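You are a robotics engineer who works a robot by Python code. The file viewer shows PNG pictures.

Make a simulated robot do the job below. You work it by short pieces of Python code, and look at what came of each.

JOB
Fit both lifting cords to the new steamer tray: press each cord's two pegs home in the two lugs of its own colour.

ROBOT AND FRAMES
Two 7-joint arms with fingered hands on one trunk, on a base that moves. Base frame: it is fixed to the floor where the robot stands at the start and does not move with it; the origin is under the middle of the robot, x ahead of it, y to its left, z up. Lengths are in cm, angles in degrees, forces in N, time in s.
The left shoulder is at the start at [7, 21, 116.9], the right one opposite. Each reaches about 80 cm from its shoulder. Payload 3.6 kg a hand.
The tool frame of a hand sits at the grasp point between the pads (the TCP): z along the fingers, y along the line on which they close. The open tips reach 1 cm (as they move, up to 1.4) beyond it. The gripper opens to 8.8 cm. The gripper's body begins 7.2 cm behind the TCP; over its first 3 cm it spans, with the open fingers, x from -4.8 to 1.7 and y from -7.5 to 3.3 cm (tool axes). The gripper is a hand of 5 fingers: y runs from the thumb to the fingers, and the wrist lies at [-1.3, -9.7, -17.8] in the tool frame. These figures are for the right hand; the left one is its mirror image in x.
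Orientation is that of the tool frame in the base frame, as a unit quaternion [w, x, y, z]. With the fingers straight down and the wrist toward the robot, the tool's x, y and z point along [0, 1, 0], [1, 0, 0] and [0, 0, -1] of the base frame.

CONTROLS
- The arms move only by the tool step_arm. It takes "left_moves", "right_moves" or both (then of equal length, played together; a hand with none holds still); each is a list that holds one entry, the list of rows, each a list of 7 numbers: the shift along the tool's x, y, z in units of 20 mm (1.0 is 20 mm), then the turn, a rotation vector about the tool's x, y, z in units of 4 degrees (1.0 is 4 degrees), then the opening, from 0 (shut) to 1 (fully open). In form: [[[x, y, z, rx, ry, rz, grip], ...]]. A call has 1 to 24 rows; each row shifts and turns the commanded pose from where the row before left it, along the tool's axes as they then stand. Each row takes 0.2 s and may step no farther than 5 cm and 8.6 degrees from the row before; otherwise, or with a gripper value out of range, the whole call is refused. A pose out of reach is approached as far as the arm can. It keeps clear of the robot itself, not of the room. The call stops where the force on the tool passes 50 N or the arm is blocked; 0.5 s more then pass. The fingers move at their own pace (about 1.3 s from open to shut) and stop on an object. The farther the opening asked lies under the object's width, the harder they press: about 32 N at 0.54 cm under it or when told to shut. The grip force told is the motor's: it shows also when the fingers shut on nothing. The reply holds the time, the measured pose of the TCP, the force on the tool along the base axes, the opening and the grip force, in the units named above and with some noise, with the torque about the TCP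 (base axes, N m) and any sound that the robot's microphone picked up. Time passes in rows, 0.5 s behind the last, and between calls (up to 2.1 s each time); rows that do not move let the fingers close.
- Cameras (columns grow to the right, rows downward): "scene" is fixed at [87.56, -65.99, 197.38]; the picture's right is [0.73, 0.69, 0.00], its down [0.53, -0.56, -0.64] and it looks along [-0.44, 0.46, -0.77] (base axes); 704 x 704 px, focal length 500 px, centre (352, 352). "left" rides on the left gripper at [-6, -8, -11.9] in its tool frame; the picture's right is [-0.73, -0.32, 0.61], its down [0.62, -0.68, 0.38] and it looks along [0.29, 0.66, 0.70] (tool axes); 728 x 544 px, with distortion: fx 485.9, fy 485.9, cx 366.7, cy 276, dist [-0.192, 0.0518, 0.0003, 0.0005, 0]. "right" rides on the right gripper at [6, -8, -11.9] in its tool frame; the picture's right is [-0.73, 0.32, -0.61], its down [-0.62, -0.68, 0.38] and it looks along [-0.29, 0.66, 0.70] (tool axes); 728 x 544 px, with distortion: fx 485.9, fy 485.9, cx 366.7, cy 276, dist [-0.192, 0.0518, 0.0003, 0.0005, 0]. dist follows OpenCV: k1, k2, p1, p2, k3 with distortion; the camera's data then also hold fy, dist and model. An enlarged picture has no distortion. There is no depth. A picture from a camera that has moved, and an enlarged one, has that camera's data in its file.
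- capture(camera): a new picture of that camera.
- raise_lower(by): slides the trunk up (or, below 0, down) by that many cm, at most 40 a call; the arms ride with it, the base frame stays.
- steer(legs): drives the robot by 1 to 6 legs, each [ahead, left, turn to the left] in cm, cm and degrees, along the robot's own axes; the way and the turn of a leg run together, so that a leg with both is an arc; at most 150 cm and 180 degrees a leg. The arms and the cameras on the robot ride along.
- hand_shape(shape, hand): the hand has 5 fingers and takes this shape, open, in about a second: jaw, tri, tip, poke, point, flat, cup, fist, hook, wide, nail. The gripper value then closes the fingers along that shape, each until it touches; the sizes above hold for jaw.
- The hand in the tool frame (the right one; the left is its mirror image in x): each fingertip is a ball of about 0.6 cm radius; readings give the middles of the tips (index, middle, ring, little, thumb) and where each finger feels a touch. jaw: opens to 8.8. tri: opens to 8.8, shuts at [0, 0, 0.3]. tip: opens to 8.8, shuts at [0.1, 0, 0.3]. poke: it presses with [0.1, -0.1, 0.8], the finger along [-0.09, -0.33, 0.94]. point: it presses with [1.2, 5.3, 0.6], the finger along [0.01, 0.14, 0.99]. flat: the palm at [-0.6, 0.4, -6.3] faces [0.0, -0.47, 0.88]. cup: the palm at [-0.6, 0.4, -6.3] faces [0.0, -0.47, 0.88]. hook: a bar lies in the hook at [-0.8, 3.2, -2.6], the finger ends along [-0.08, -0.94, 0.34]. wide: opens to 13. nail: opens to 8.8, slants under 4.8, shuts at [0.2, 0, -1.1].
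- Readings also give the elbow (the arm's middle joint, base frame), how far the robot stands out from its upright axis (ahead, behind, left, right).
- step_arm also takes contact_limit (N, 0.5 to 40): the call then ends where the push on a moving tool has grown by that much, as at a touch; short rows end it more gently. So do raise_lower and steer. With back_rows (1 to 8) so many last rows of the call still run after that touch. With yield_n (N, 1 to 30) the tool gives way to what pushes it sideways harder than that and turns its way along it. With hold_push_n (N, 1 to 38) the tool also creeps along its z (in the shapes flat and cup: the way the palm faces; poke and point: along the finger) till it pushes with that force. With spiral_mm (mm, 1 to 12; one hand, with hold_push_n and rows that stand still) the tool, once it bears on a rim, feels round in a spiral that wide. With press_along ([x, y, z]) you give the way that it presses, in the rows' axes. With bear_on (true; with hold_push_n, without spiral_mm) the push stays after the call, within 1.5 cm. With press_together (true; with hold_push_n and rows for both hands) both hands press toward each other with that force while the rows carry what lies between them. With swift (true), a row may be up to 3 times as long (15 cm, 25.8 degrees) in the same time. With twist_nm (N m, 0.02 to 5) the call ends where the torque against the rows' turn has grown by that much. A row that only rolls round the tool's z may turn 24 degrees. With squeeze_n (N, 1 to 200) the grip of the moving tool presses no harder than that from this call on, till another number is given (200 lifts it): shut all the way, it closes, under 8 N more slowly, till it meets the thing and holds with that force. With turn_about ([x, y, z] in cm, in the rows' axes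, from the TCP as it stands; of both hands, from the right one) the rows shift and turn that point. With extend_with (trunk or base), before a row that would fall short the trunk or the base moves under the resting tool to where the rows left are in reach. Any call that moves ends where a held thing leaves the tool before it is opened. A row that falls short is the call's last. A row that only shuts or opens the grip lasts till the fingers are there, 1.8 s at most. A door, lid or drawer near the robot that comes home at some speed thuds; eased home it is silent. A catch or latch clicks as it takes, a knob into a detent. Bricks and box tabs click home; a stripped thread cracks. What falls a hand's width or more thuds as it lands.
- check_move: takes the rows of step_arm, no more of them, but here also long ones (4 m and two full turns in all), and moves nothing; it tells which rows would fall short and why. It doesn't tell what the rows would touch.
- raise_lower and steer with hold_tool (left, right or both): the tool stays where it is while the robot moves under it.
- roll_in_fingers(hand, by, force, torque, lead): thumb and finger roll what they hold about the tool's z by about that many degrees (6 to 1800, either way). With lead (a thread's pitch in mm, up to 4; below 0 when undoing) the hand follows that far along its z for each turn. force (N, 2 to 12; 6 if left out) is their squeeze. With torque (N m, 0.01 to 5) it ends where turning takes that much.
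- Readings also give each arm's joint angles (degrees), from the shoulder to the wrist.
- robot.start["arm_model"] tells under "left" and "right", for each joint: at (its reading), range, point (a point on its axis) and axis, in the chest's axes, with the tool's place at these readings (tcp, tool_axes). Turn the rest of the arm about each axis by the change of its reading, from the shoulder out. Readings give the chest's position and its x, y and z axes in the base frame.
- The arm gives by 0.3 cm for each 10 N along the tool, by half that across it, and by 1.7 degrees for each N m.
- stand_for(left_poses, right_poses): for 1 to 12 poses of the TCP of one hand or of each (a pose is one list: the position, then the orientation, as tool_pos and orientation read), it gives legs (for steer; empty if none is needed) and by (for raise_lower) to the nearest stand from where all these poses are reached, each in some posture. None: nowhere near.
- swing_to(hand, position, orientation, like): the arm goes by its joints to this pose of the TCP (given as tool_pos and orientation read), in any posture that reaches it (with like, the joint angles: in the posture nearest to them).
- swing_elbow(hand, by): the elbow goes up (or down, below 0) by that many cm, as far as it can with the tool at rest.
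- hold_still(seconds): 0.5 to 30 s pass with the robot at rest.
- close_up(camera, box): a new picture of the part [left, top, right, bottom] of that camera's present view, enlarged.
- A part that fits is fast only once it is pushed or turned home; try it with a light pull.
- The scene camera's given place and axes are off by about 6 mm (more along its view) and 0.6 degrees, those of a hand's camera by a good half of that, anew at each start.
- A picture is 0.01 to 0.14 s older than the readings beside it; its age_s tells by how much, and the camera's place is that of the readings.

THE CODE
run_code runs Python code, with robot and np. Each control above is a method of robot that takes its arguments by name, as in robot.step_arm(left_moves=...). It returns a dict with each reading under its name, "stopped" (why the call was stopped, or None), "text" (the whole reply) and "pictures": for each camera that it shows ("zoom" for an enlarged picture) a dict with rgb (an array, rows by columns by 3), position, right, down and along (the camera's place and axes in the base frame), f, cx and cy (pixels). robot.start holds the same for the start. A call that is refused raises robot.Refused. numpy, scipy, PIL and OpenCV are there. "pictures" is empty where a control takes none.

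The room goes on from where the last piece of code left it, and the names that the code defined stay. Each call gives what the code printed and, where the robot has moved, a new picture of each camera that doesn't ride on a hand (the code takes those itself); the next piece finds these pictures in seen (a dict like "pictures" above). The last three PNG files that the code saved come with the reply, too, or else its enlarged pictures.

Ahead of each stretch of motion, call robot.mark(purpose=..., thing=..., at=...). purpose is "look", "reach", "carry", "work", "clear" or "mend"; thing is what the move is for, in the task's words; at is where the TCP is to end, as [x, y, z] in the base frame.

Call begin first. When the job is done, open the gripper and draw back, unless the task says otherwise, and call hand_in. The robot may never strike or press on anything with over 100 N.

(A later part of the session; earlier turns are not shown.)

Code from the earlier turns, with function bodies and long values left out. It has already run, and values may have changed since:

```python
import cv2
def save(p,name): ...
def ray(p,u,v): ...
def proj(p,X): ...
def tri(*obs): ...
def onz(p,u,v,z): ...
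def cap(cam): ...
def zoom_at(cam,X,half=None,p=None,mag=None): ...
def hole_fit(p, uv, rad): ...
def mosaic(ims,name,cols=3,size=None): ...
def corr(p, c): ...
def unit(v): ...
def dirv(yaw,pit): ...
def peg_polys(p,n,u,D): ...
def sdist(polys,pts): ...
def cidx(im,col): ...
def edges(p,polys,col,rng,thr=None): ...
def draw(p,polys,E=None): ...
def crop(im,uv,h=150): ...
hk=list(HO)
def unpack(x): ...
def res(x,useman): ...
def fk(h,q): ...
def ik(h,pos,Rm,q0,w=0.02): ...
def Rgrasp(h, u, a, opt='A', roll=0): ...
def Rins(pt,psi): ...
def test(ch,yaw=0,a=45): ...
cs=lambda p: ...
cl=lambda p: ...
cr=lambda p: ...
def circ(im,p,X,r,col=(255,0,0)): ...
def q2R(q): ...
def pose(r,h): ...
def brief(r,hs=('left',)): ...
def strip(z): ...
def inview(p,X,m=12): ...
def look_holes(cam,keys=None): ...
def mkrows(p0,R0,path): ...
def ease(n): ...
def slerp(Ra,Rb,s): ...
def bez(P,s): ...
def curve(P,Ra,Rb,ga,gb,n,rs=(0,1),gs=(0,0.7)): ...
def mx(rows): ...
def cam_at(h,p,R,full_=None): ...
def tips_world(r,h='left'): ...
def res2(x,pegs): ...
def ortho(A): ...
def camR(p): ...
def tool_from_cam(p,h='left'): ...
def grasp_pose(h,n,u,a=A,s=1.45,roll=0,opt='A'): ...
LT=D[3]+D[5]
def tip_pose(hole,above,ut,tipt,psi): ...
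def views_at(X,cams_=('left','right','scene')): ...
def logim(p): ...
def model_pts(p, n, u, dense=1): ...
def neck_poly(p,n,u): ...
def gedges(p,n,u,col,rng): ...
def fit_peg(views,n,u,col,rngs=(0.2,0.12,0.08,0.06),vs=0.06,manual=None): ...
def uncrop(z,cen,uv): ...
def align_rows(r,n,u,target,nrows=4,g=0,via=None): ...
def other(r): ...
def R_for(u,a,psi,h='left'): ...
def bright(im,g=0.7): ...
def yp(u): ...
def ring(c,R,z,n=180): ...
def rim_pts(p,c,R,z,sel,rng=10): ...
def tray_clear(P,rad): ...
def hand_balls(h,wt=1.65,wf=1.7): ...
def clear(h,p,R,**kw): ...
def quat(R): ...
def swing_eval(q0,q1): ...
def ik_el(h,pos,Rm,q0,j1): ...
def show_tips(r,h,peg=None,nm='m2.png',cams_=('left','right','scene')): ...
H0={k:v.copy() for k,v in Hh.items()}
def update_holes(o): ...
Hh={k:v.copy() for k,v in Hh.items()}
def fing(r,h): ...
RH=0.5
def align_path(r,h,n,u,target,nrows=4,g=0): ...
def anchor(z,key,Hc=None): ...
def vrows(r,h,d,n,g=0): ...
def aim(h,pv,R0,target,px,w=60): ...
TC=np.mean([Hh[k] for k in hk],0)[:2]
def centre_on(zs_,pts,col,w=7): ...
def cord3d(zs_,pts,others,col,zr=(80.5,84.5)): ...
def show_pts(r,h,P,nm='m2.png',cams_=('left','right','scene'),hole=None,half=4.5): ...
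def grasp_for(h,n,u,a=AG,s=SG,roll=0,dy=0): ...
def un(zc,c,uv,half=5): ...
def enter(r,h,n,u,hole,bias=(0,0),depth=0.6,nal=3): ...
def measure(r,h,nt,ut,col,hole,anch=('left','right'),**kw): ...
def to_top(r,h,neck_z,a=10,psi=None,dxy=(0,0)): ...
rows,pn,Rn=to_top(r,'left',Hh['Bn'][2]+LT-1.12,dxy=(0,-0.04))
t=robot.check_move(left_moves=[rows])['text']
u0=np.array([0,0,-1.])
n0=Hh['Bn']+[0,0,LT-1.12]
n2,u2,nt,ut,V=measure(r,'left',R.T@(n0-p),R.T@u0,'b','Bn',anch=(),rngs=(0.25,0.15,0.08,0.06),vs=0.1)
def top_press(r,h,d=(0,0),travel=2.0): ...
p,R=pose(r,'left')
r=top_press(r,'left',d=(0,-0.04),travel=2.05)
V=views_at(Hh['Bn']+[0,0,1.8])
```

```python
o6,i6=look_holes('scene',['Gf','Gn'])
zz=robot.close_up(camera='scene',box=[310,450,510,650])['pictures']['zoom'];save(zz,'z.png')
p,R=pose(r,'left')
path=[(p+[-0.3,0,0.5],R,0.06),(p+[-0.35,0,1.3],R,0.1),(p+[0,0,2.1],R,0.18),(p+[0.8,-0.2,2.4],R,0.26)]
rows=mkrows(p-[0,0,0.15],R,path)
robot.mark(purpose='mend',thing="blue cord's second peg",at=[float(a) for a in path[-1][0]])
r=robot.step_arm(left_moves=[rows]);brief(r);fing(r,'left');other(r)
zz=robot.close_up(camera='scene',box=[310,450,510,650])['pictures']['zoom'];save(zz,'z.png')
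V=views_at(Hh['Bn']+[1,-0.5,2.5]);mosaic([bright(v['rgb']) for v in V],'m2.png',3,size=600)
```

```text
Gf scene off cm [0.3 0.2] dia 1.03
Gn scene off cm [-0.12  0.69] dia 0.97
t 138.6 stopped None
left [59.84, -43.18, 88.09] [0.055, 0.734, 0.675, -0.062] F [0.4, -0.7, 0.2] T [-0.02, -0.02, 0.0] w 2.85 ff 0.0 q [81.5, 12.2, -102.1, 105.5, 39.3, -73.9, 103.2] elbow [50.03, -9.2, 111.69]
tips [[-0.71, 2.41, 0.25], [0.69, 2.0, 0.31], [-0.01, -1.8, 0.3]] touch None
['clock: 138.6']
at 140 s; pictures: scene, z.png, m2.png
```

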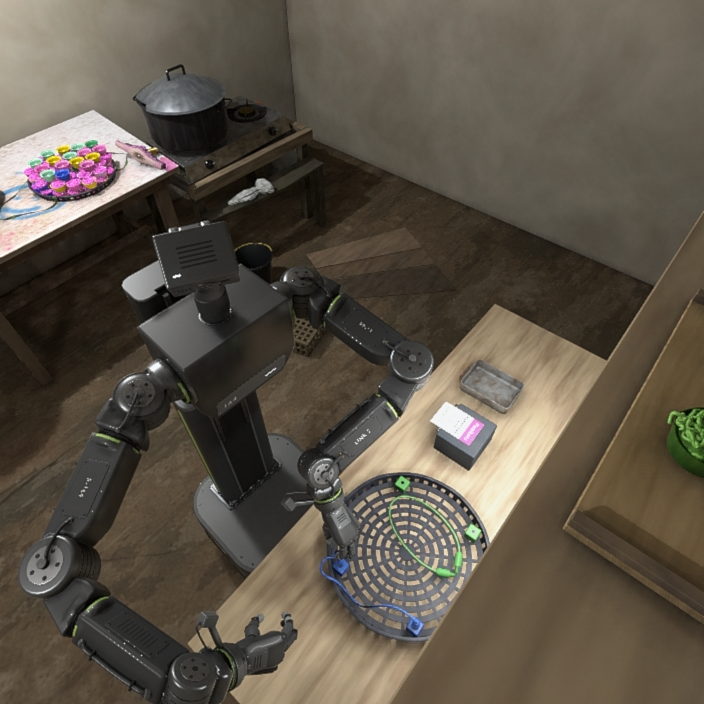

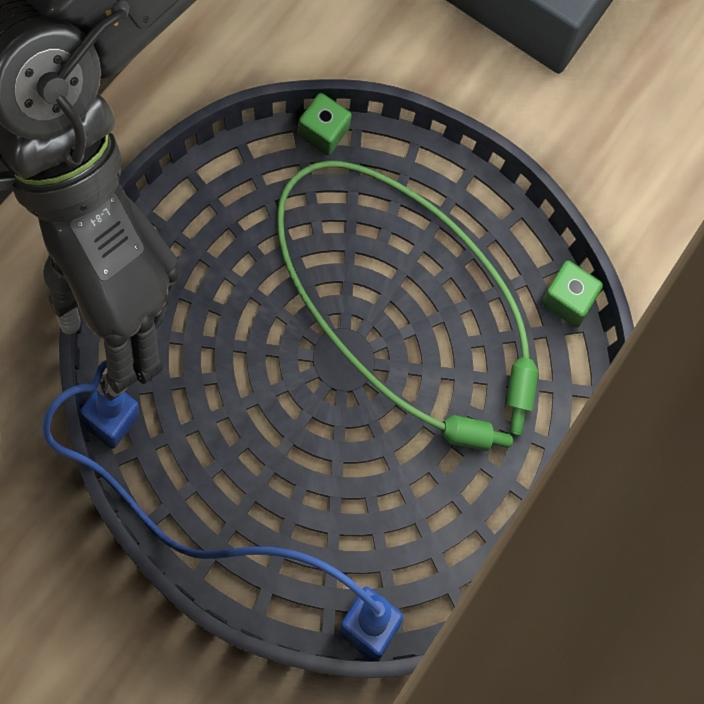

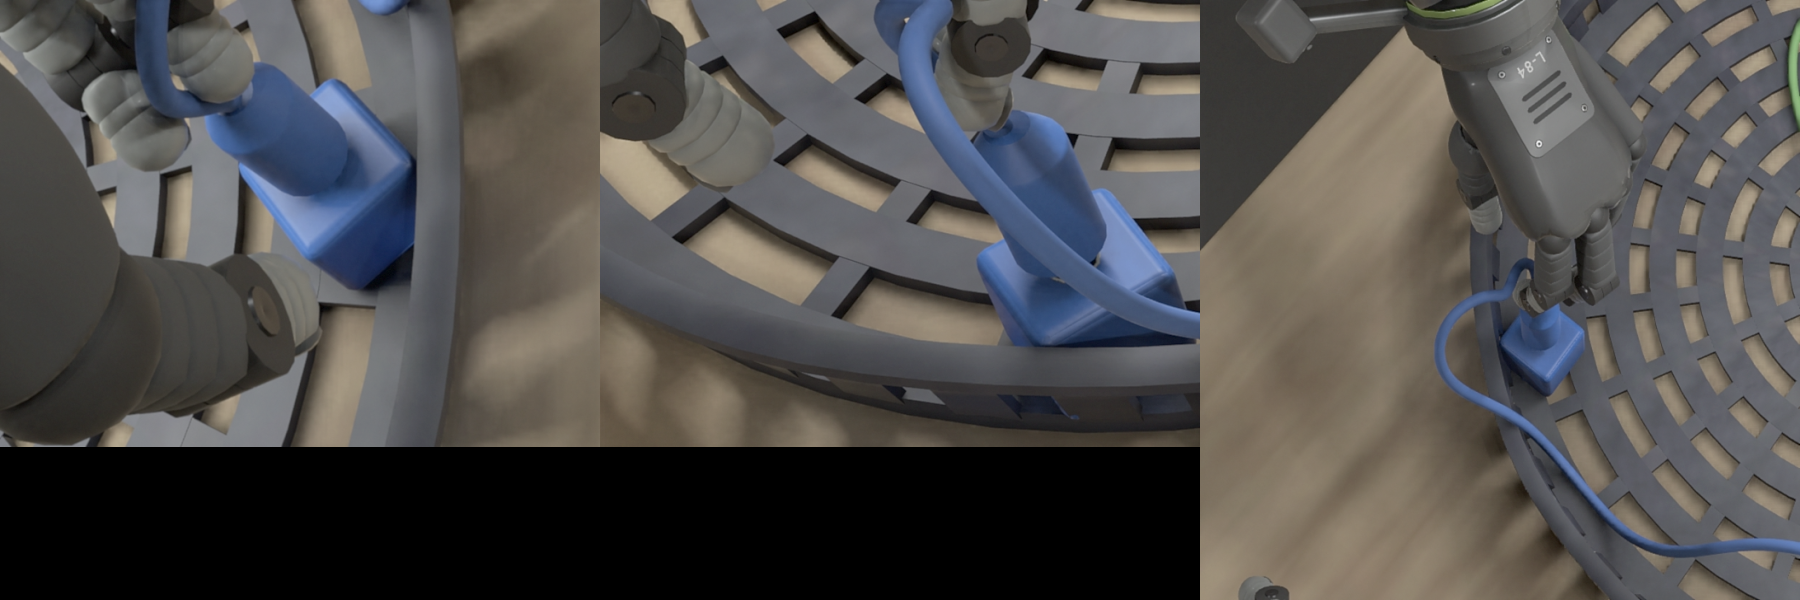

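```python
zc_=cs(zz)
Hh['Gf']=onz(zc_,576,287,83.06);Hh['Gn']=onz(zc_,325,116,83.04)
o6,i6=look_holes('scene',['Gf','Gn']);update_holes(o6)
def tray_state():
    global TC
    TC=np.mean([Hh[k] for k in hk],0)[:2];d=TC-np.mean([H0[k] for k in hk],0)[:2];print('tray shift',d,round(float(np.linalg.norm(d)),2))
tray_state()
p,R=pose(r,'left');u0=np.array([0,0,-1.]);n0=Hh['Bn']+[0,0,LT-1.12]
n2,u2,nt,ut,V=measure(r,'left',R.T@(n0-p),R.T@u0,'b','Bn',anch=(),rngs=(0.4,0.25,0.15,0.08,0.06),vs=0.1)
show_tips(r,'left',(n2,u2));print(n2)
```

```text
Gf scene off cm [-0.06 -0.02] dia 1.03
Gn scene off cm [ 0.04 -0.09] dia 0.96
tray turn 4.22 {'Gf': array([1.05, 0.22]), 'Gn': array([ 1.15, -1.21]), 'Bn': array([ 2.93, -1.09]), 'Bf': array([2.83, 0.34])}
tray shift [ 1.99 -0.44] 2.04
view shifts [-0.09 -0.01 -0.01  0.12  0.05  0.04]
dir [0.042, -0.034, -0.999] tip-hole [-0.01 -0.04 -0.93] in tool [-0.05  2.27  1.42] [0.13 0.05 0.99]
[ 62.08 -43.66  86.69]
at 140 s; pictures: m.png, m2.png
```

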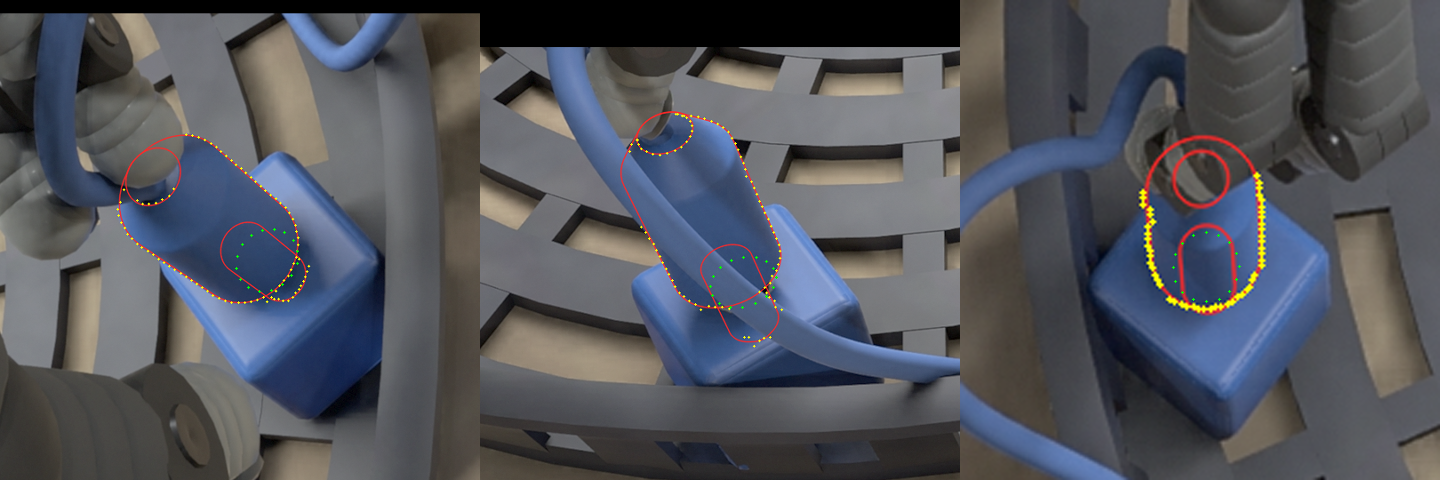

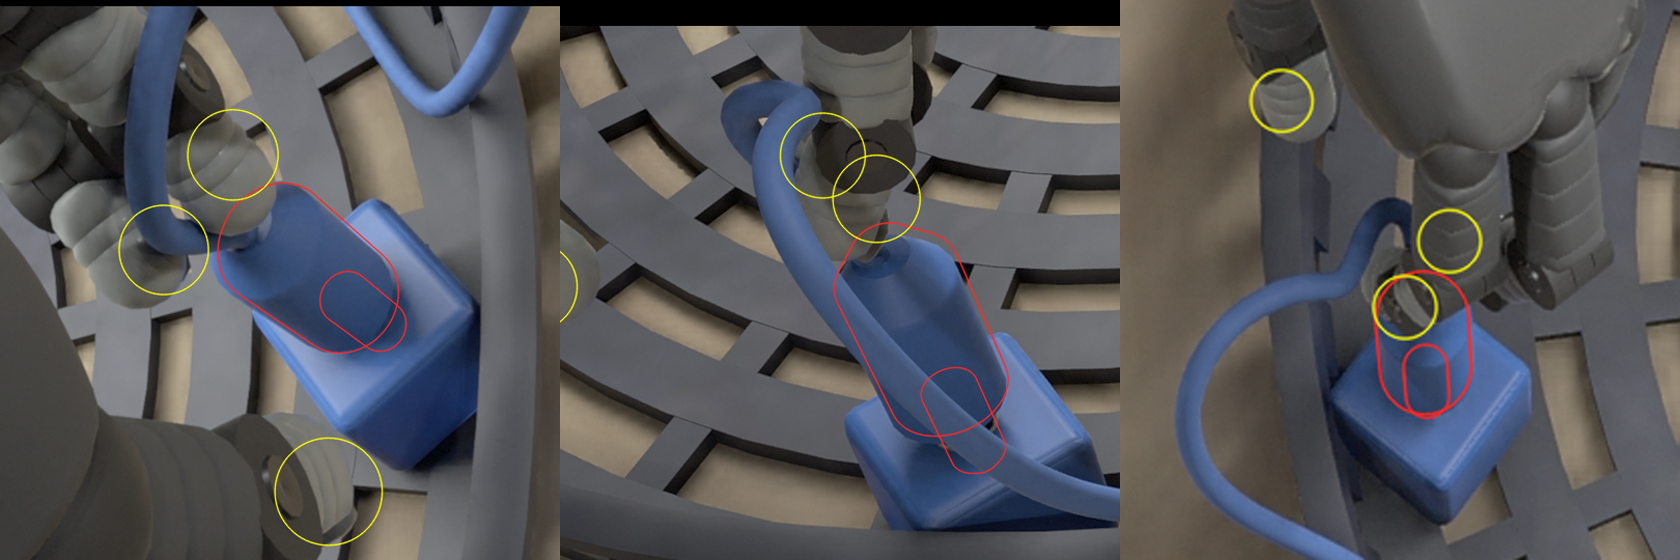

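```python
p,R=pose(r,'left')
axw=Hh['Bn'][:2]+[-0.08,0.08]+np.array([-0.18,0.02])
Rn,_=R_for(np.array([0,0,-1.]),2,-14,'left')
off=Rn@np.array([0,0.14,0.5]);pn=np.r_[axw-off[:2],Hh['Bn'][2]+LT-1.1+1.15]
GS=0.35/8.8
path=curve([p,pn+[0,0,0.4],pn],R,Rn,0.26,0.2,4)+[(pn,Rn,GS)]
rows=mkrows(p,R,path)
t=robot.check_move(left_moves=[rows])['text'];print(t[:200],mx(rows),pn);assert t.startswith('every row')
robot.mark(purpose='mend',thing="blue cord's second peg",at=[float(a) for a in pn])
r=robot.step_arm(left_moves=[rows],squeeze_n=40);brief(r);fing(r,'left');other(r)
p,R=pose(r,'left');n0=Hh['Bn']+[0,0,LT-1.1]
n2,u2,nt,ut,V=measure(r,'left',R.T@(n0-p),R.T@u0,'b','Bn',anch=(),rngs=(0.25,0.15,0.08,0.06),vs=0.1)
show_tips(r,'left',(n2,u2));print(n2)
```

```text
every row is in reach
left fingertips at the last pose, as now bent (base frame): [[63.4, -44.5, 87.5], [63.7, -43.0, 87.4], [61.9, -41.0, 92.2], [62.0, -40.1, 92.8], [60.2, -43.0, 87.4]] (np.float64(0.86), np.float64(3.69)) [ 61.89 -43.62  87.68]
t 141.8 stopped None
left [61.94, -43.45, 87.66] [0.012, 0.789, 0.615, -0.014] F [-1.3, 0.5, 0.9] T [-0.02, -0.03, -0.01] w 0.41 ff 0.1 q [83.9, 9.4, -104.0, 98.9, 43.1, -69.5, 89.4] elbow [50.36, -10.91, 112.9]
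tips [[-0.72, 0.87, 0.39], [0.7, 0.8, 0.35], [-0.02, -0.79, 0.16]] touch None
['clock: 141.8']
view shifts [-0.02  0.1   0.03  0.03  0.04  0.09]
dir [-0.013, -0.017, -1.0] tip-hole [-0.1   0.01 -1.08] in tool [-0.12  0.35  1.12] [ 0.02 -0.01  1.  ]
[ 62.24 -43.69  86.55]
at 142 s; pictures: scene, m.png, m2.png
```

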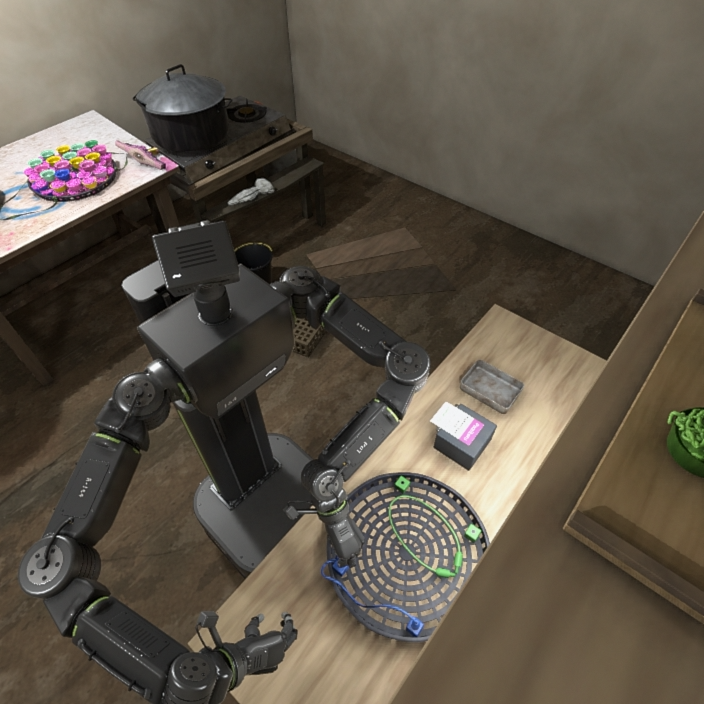

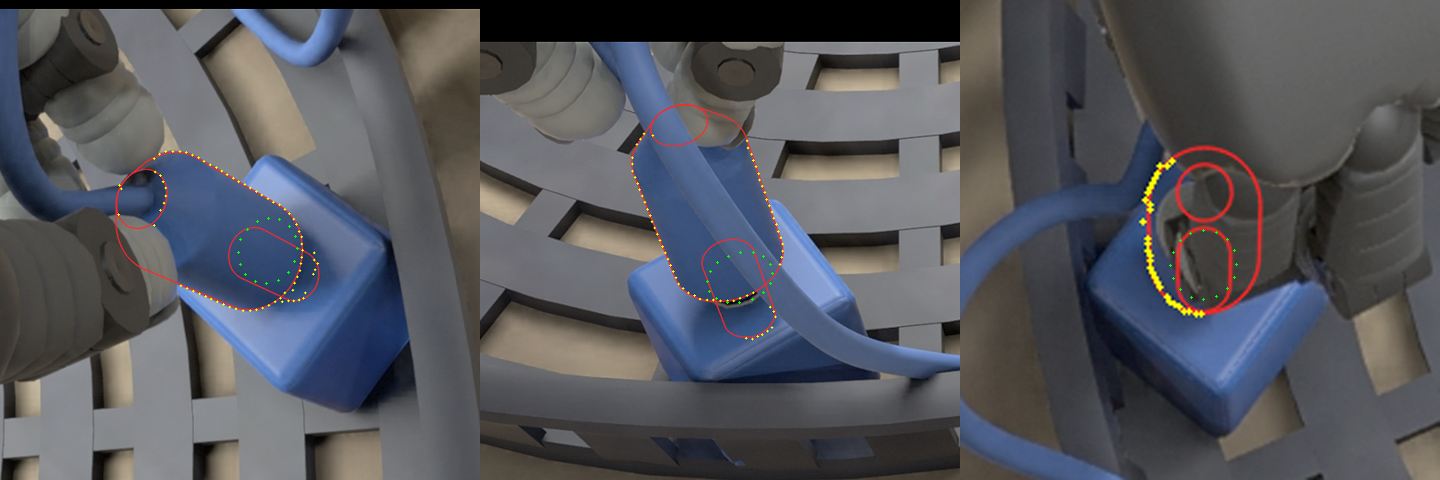

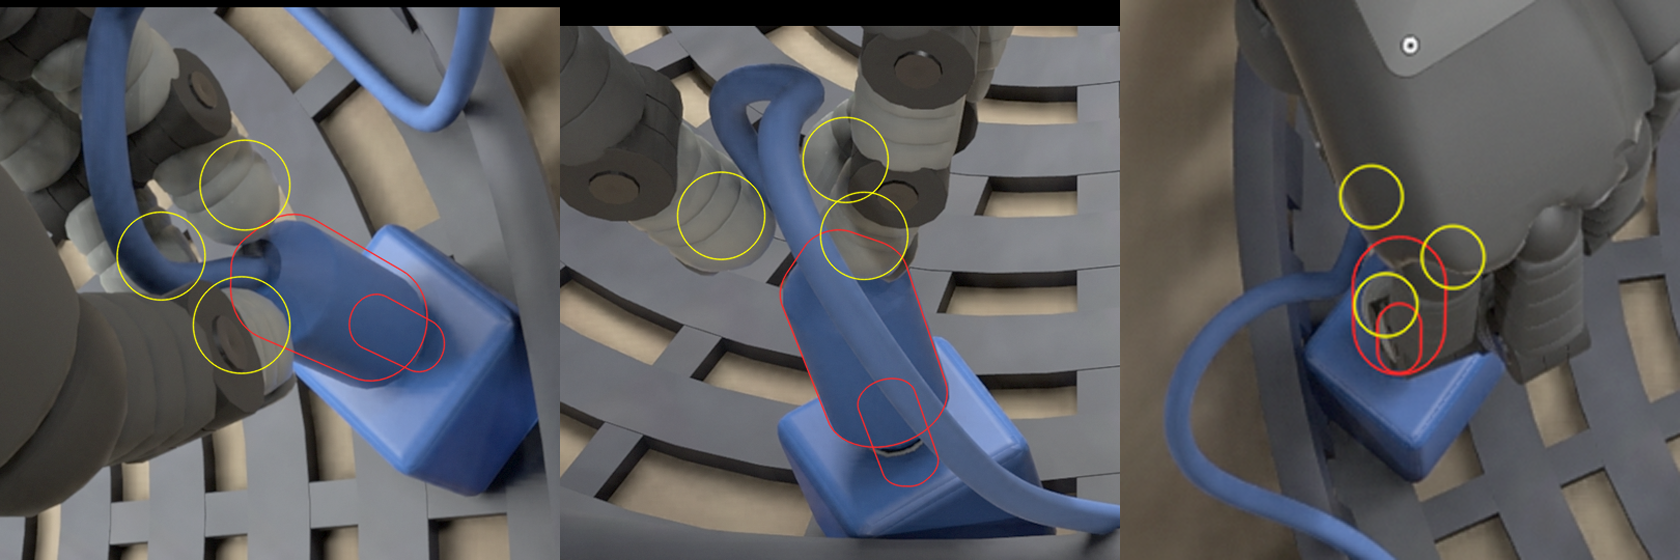

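```python
p,R=pose(r,'left')
rows=[[-0.05,0.115,0,0,0,0,GS]]+vrows(r,'left',[0,0,-1.15],6,g=GS)+vrows(r,'left',[0,0,0],2,g=GS)
robot.mark(purpose='work',thing="blue cord's second peg",at=[float(a) for a in p-[0,0,1.0]])
r=robot.step_arm(left_moves=[rows],contact_limit=16);brief(r);fing(r,'left');other(r);print(r.get('left_mean force'))
p,R=pose(r,'left')
n2,u2,nt,ut,V=measure(r,'left',R.T@(n2-p),R.T@u2,'b','Bn',anch=(),rngs=(0.15,0.08,0.06),vs=0.1)
show_tips(r,'left',(n2,u2));print(n2)
```

```text
t 144.2 stopped None
left [62.18, -43.65, 86.8] [0.013, 0.789, 0.614, -0.014] F [0.5, 0.3, 6.2] T [-0.05, 0.04, 0.03] w 0.5 ff 0.1 q [84.0, 8.6, -105.1, 97.5, 43.0, -68.2, 89.8] elbow [50.27, -11.23, 112.69]
tips [[-0.8, 0.83, 0.29], [0.66, 0.91, 0.26], [0.0, -0.96, 0.14]] touch [[-0.49, 0.63, 0.63], [0.45, 0.58, 0.92], None, None, [-0.08, -0.51, 0.46]]
['clock: 144.2']
[0.12, 0.31, 6.62]
view shifts [-0.04  0.04  0.06  0.07  0.04  0.01]
dir [-0.015, -0.005, -1.0] tip-hole [-0.11  0.01 -1.02] in tool [-0.07  0.08  0.2 ] [ 0.03 -0.02  1.  ]
[ 62.24 -43.74  86.61]
at 144 s; pictures: scene, m.png, m2.png
```

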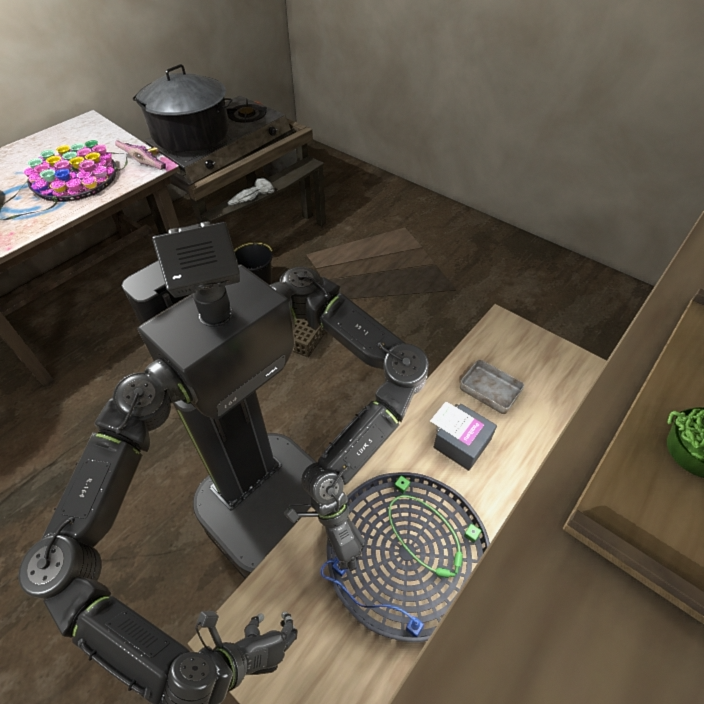

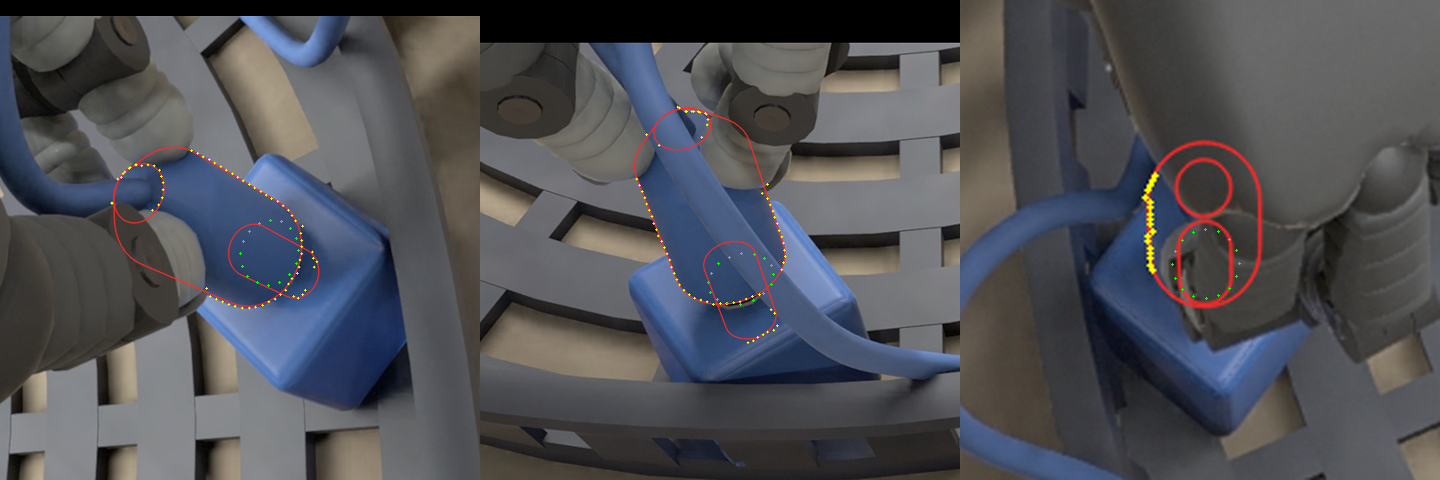

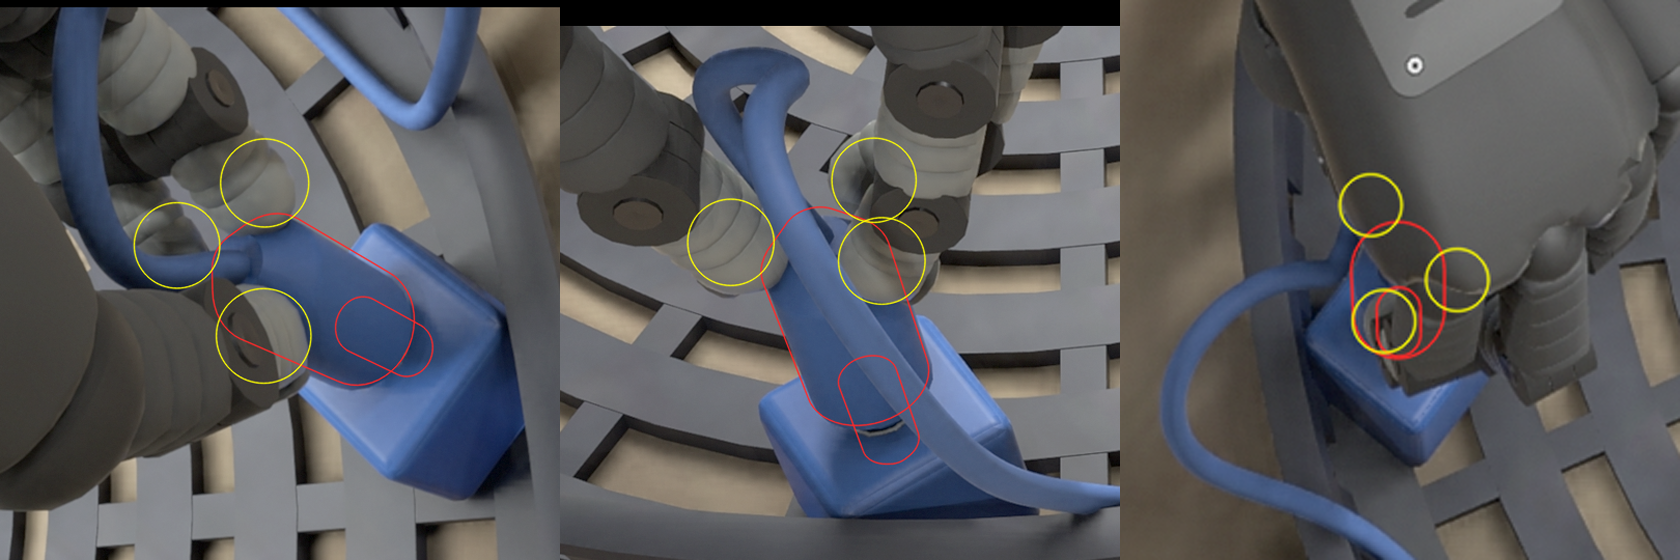

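```python
r=robot.step_arm(left_moves=[vrows(r,'left',[0,0,-1.7],9,g=GS)+vrows(r,'left',[0,0,0],2,g=GS)],contact_limit=31);brief(r);fing(r,'left');other(r);print(r.get('left_mean force'))
V=views_at(Hh['Bn']+[0,0,1.8]);mosaic([bright(v['rgb']) for v in V],'m2.png',3,size=600)
```

```text
t 147.1 stopped None
left [62.01, -43.55, 85.91] [0.016, 0.789, 0.613, -0.014] F [-1.8, 1.1, 24.9] T [-0.05, 0.04, 0.01] w 0.76 ff 5.2 q [82.6, 8.5, -105.5, 96.4, 41.5, -67.2, 89.9] elbow [50.32, -11.19, 111.72]
tips [[-0.66, 0.98, 0.27], [0.73, 0.78, 0.26], [0.08, -0.91, 0.25]] touch [[-0.61, 0.62, 0.5], [0.53, 0.62, 0.79], None, None, [0.0, -0.58, 0.48]]
['clock: 147.1', 'heard: snap']
[-0.83, 0.5, 25.43]
at 147 s; pictures: scene, m2.png
```

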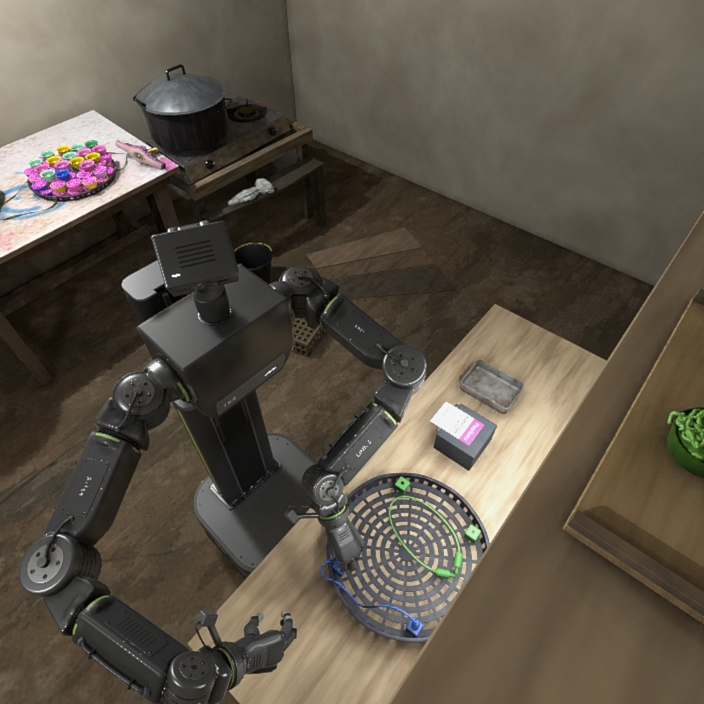

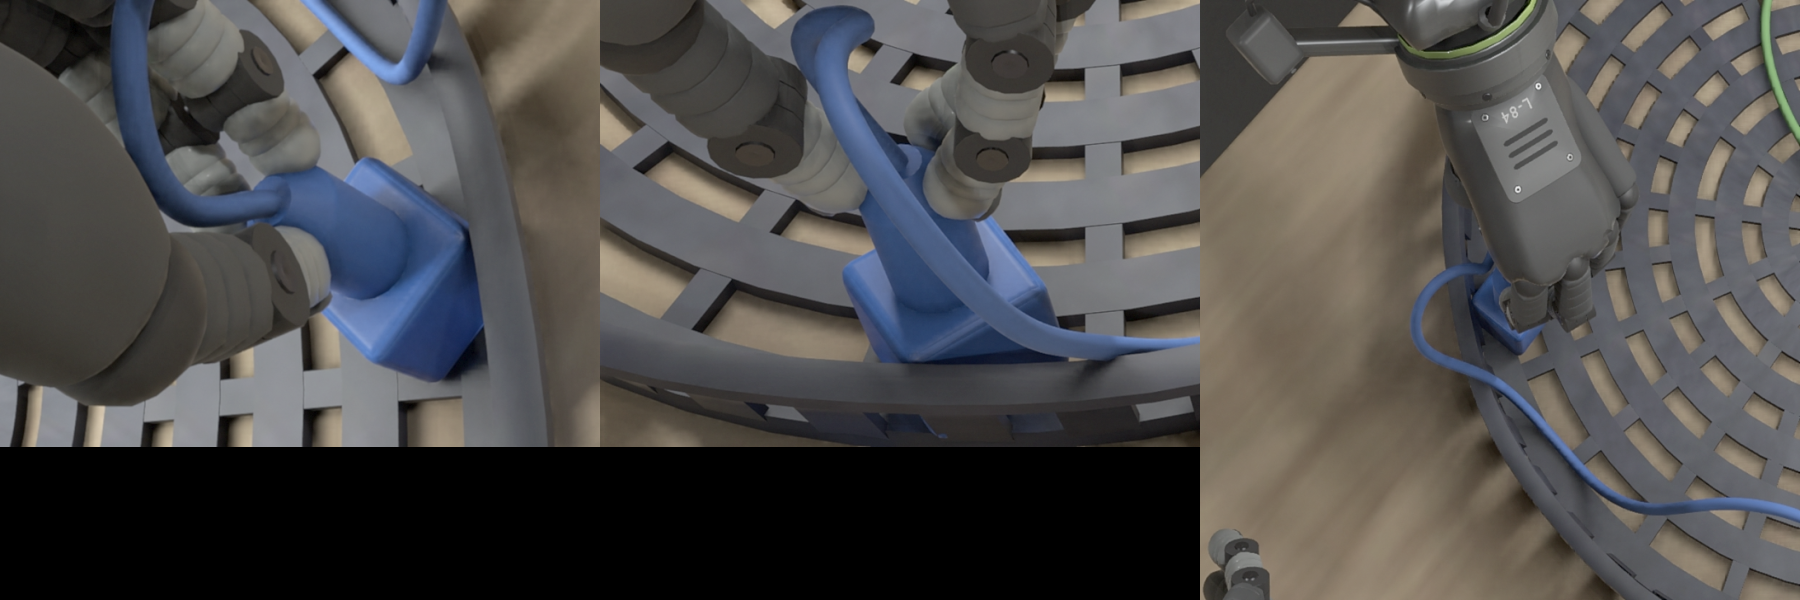

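```python
o6,i6=look_holes('scene',['Gf','Gn']);update_holes(o6);tray_state()
zz=robot.close_up(camera='scene',box=[310,450,510,650])['pictures']['zoom'];zc_=cs(zz)
G={};ims=[]
for k,a,b in (('g1',(525,360),(517,431)),('g2',(445,429),(511,440))):
    n0=onz(zc_,*a,82.2);t0=onz(zc_,*b,80.9);u0=unit(t0-n0)
    V=[anchor(v,'Gf')[0] for v in views_at(n0+2.3*u0)]
    n_,u_,i_=fit_peg(V,n0,u0,'g',rngs=(0.4,0.25,0.15,0.08,0.06),vs=0.1);G[k]=(n_,u_);ims+=i_;print(k,len(V),n_,yp(u_),n_+LT*u_)
mosaic(ims,'m.png',3)
pg,Rg,ptL=grasp_for('left',*G['g2'],a=42);print(pg,clear('left',pg,Rg,wt=1.9,wf=1.9))
```

```text
Gf scene off cm [-0.05  0.11] dia 1.03
Gn scene off cm [0.   0.06] dia 0.96
tray turn 4.17 {'Gf': array([1.1 , 0.12]), 'Gn': array([ 1.2 , -1.29]), 'Bn': array([ 2.96, -1.17]), 'Bf': array([2.86, 0.24])}
tray shift [ 2.03 -0.53] 2.09
view shifts [ 0.    0.   -0.    0.01  0.01 -0.  ]
g1 3 [ 79.42 -23.2   82.14] [-60.9  17.5] [ 81.55 -27.02  80.76]
view shifts [ 0.   -0.   -0.1   0.03  0.07  0.07]
g2 3 [ 78.22 -30.04  81.99] [37.4 16.5] [ 81.72 -27.37  80.69]
[ 79.34 -29.25  81.74] {'thumb': 0.5, 'index': 0.05, 'middle': 0.77, 'ring': 3.76, 'little': 5.31, 'cam': 6.25}
at 147 s; pictures: m.png
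```

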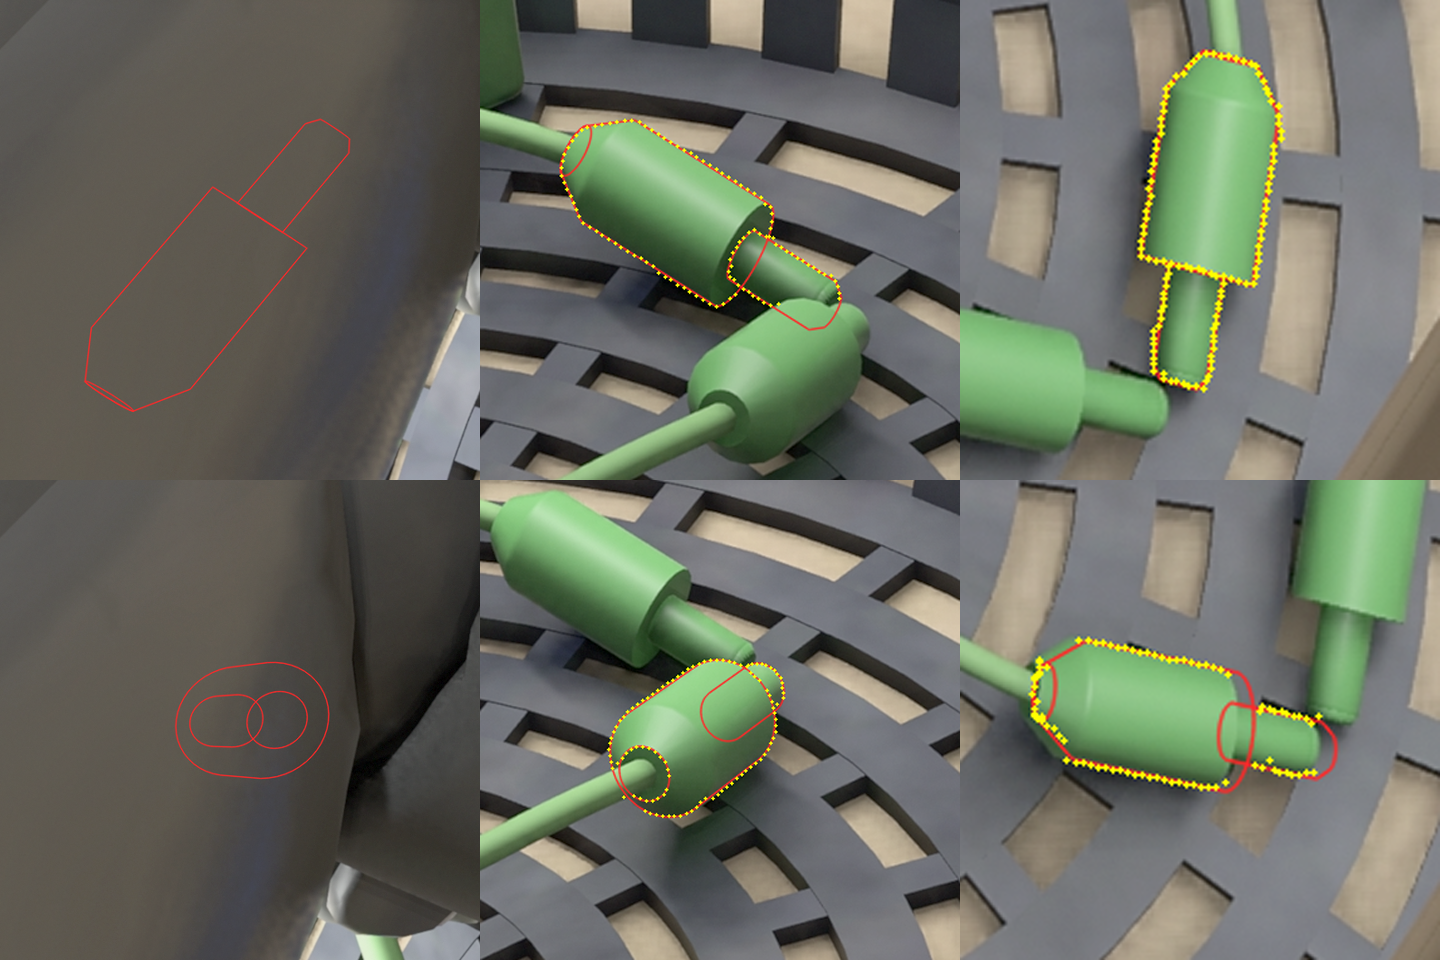

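```python
n0=onz(zc_,445,429,82.25);t0=onz(zc_,511,440,80.8);u0=unit(t0-n0)
V=[anchor(v,'Gf')[0] for v in views_at(n0+2.3*u0,('right','scene'))]
n_,u_,i_=fit_peg(V,n0-0.1*u0,u0,'g',rngs=(0.2,0.12,0.08,0.06),vs=0.08);G['g2']=(n_,u_);print(n_,yp(u_),n_+LT*u_)
pg,Rg,ptL=grasp_for('left',*G['g2'],a=42);pre=pg-4.5*Rg[:,2]+[0,0,0.5]
def release_path(r,h,g=2.5/8.8):
    p,R=pose(r,h);Fz=r[h+'_ft_force'][2];pc=p-[0,0,max(0,Fz)*0.045]
    return pc,R,[(p-[0,0,0.3],R,GS),(p+[0,0,0.5],R,0.14),(p+[0,0,1.3],R,g)]
pc,R,path=release_path(r,'left');p1=path[-1][0]
path+=curve([p1,p1+[0.5,6,6],pre-5*Rg[:,2]+[0,0,1],pre],R,Rg,2.5/8.8,2.7/8.8,12,rs=(0.15,0.95))
rows=mkrows(pc,R,path)
t=robot.check_move(left_moves=[rows])['text'];print(t[:100],mx(rows),pre);assert t.startswith('every row')
robot.mark(purpose='clear',thing="blue cord's second peg",at=[float(a) for a in path[2][0]])
robot.mark(purpose='reach',thing="green cord's first peg",at=[float(a) for a in pre])
r=robot.step_arm(left_moves=[rows]);brief(r);fing(r,'left');other(r)
V=views_at(n_+2.3*u_)
n1,u1,ims=fit_peg(V,n_,u_,'g',rngs=(0.25,0.15,0.08,0.06),vs=0.1);mosaic(ims+i_,'m.png',3);print(n1,yp(u1),n1+LT*u1)
show_tips(r,'left',(n1,u1))
V=views_at(Hh['Bn']+[0,0,1.8],('right','scene'))+views_at(Hh['Bf']+[0,0,1.8],('right',));mosaic([bright(v['rgb']) for v in V],'z.png',3,size=500)
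```

```text
view shifts [-0.05  0.02  0.03  0.03]
[ 78.08 -30.22  82.13] [37.7 16.7] [ 81.57 -27.53  80.82]
every row is in reach
left fingertips at the last pose, as now bent (base frame): [[77.7, -31.8, 85. (np.float64(2.73), np.float64(6.89)) [ 77.35 -30.85  86.22]
t 150.6 stopped None
left [77.4, -30.84, 86.25] [-0.089, 0.911, 0.312, 0.253] F [0.0, 0.0, 0.4] T [-0.02, -0.01, 0.0] w 2.82 ff 0.1 q [90.5, 16.8, -118.4, 80.2, 41.4, -38.8, 35.8] elbow [50.1, -6.66, 115.68]
tips [[-0.77, 1.84, 0.28], [0.83, 2.01, 0.28], [0.0, -1.97, 0.17]] touch None
['clock: 150.6']
view shifts [ 0.02  0.09  0.09  0.04 -0.    0.03]
[ 78.11 -30.25  82.26] [37.8 16.9] [ 81.59 -27.56  80.93]
at 151 s; pictures: scene, m.png, m2.png, z.png
```

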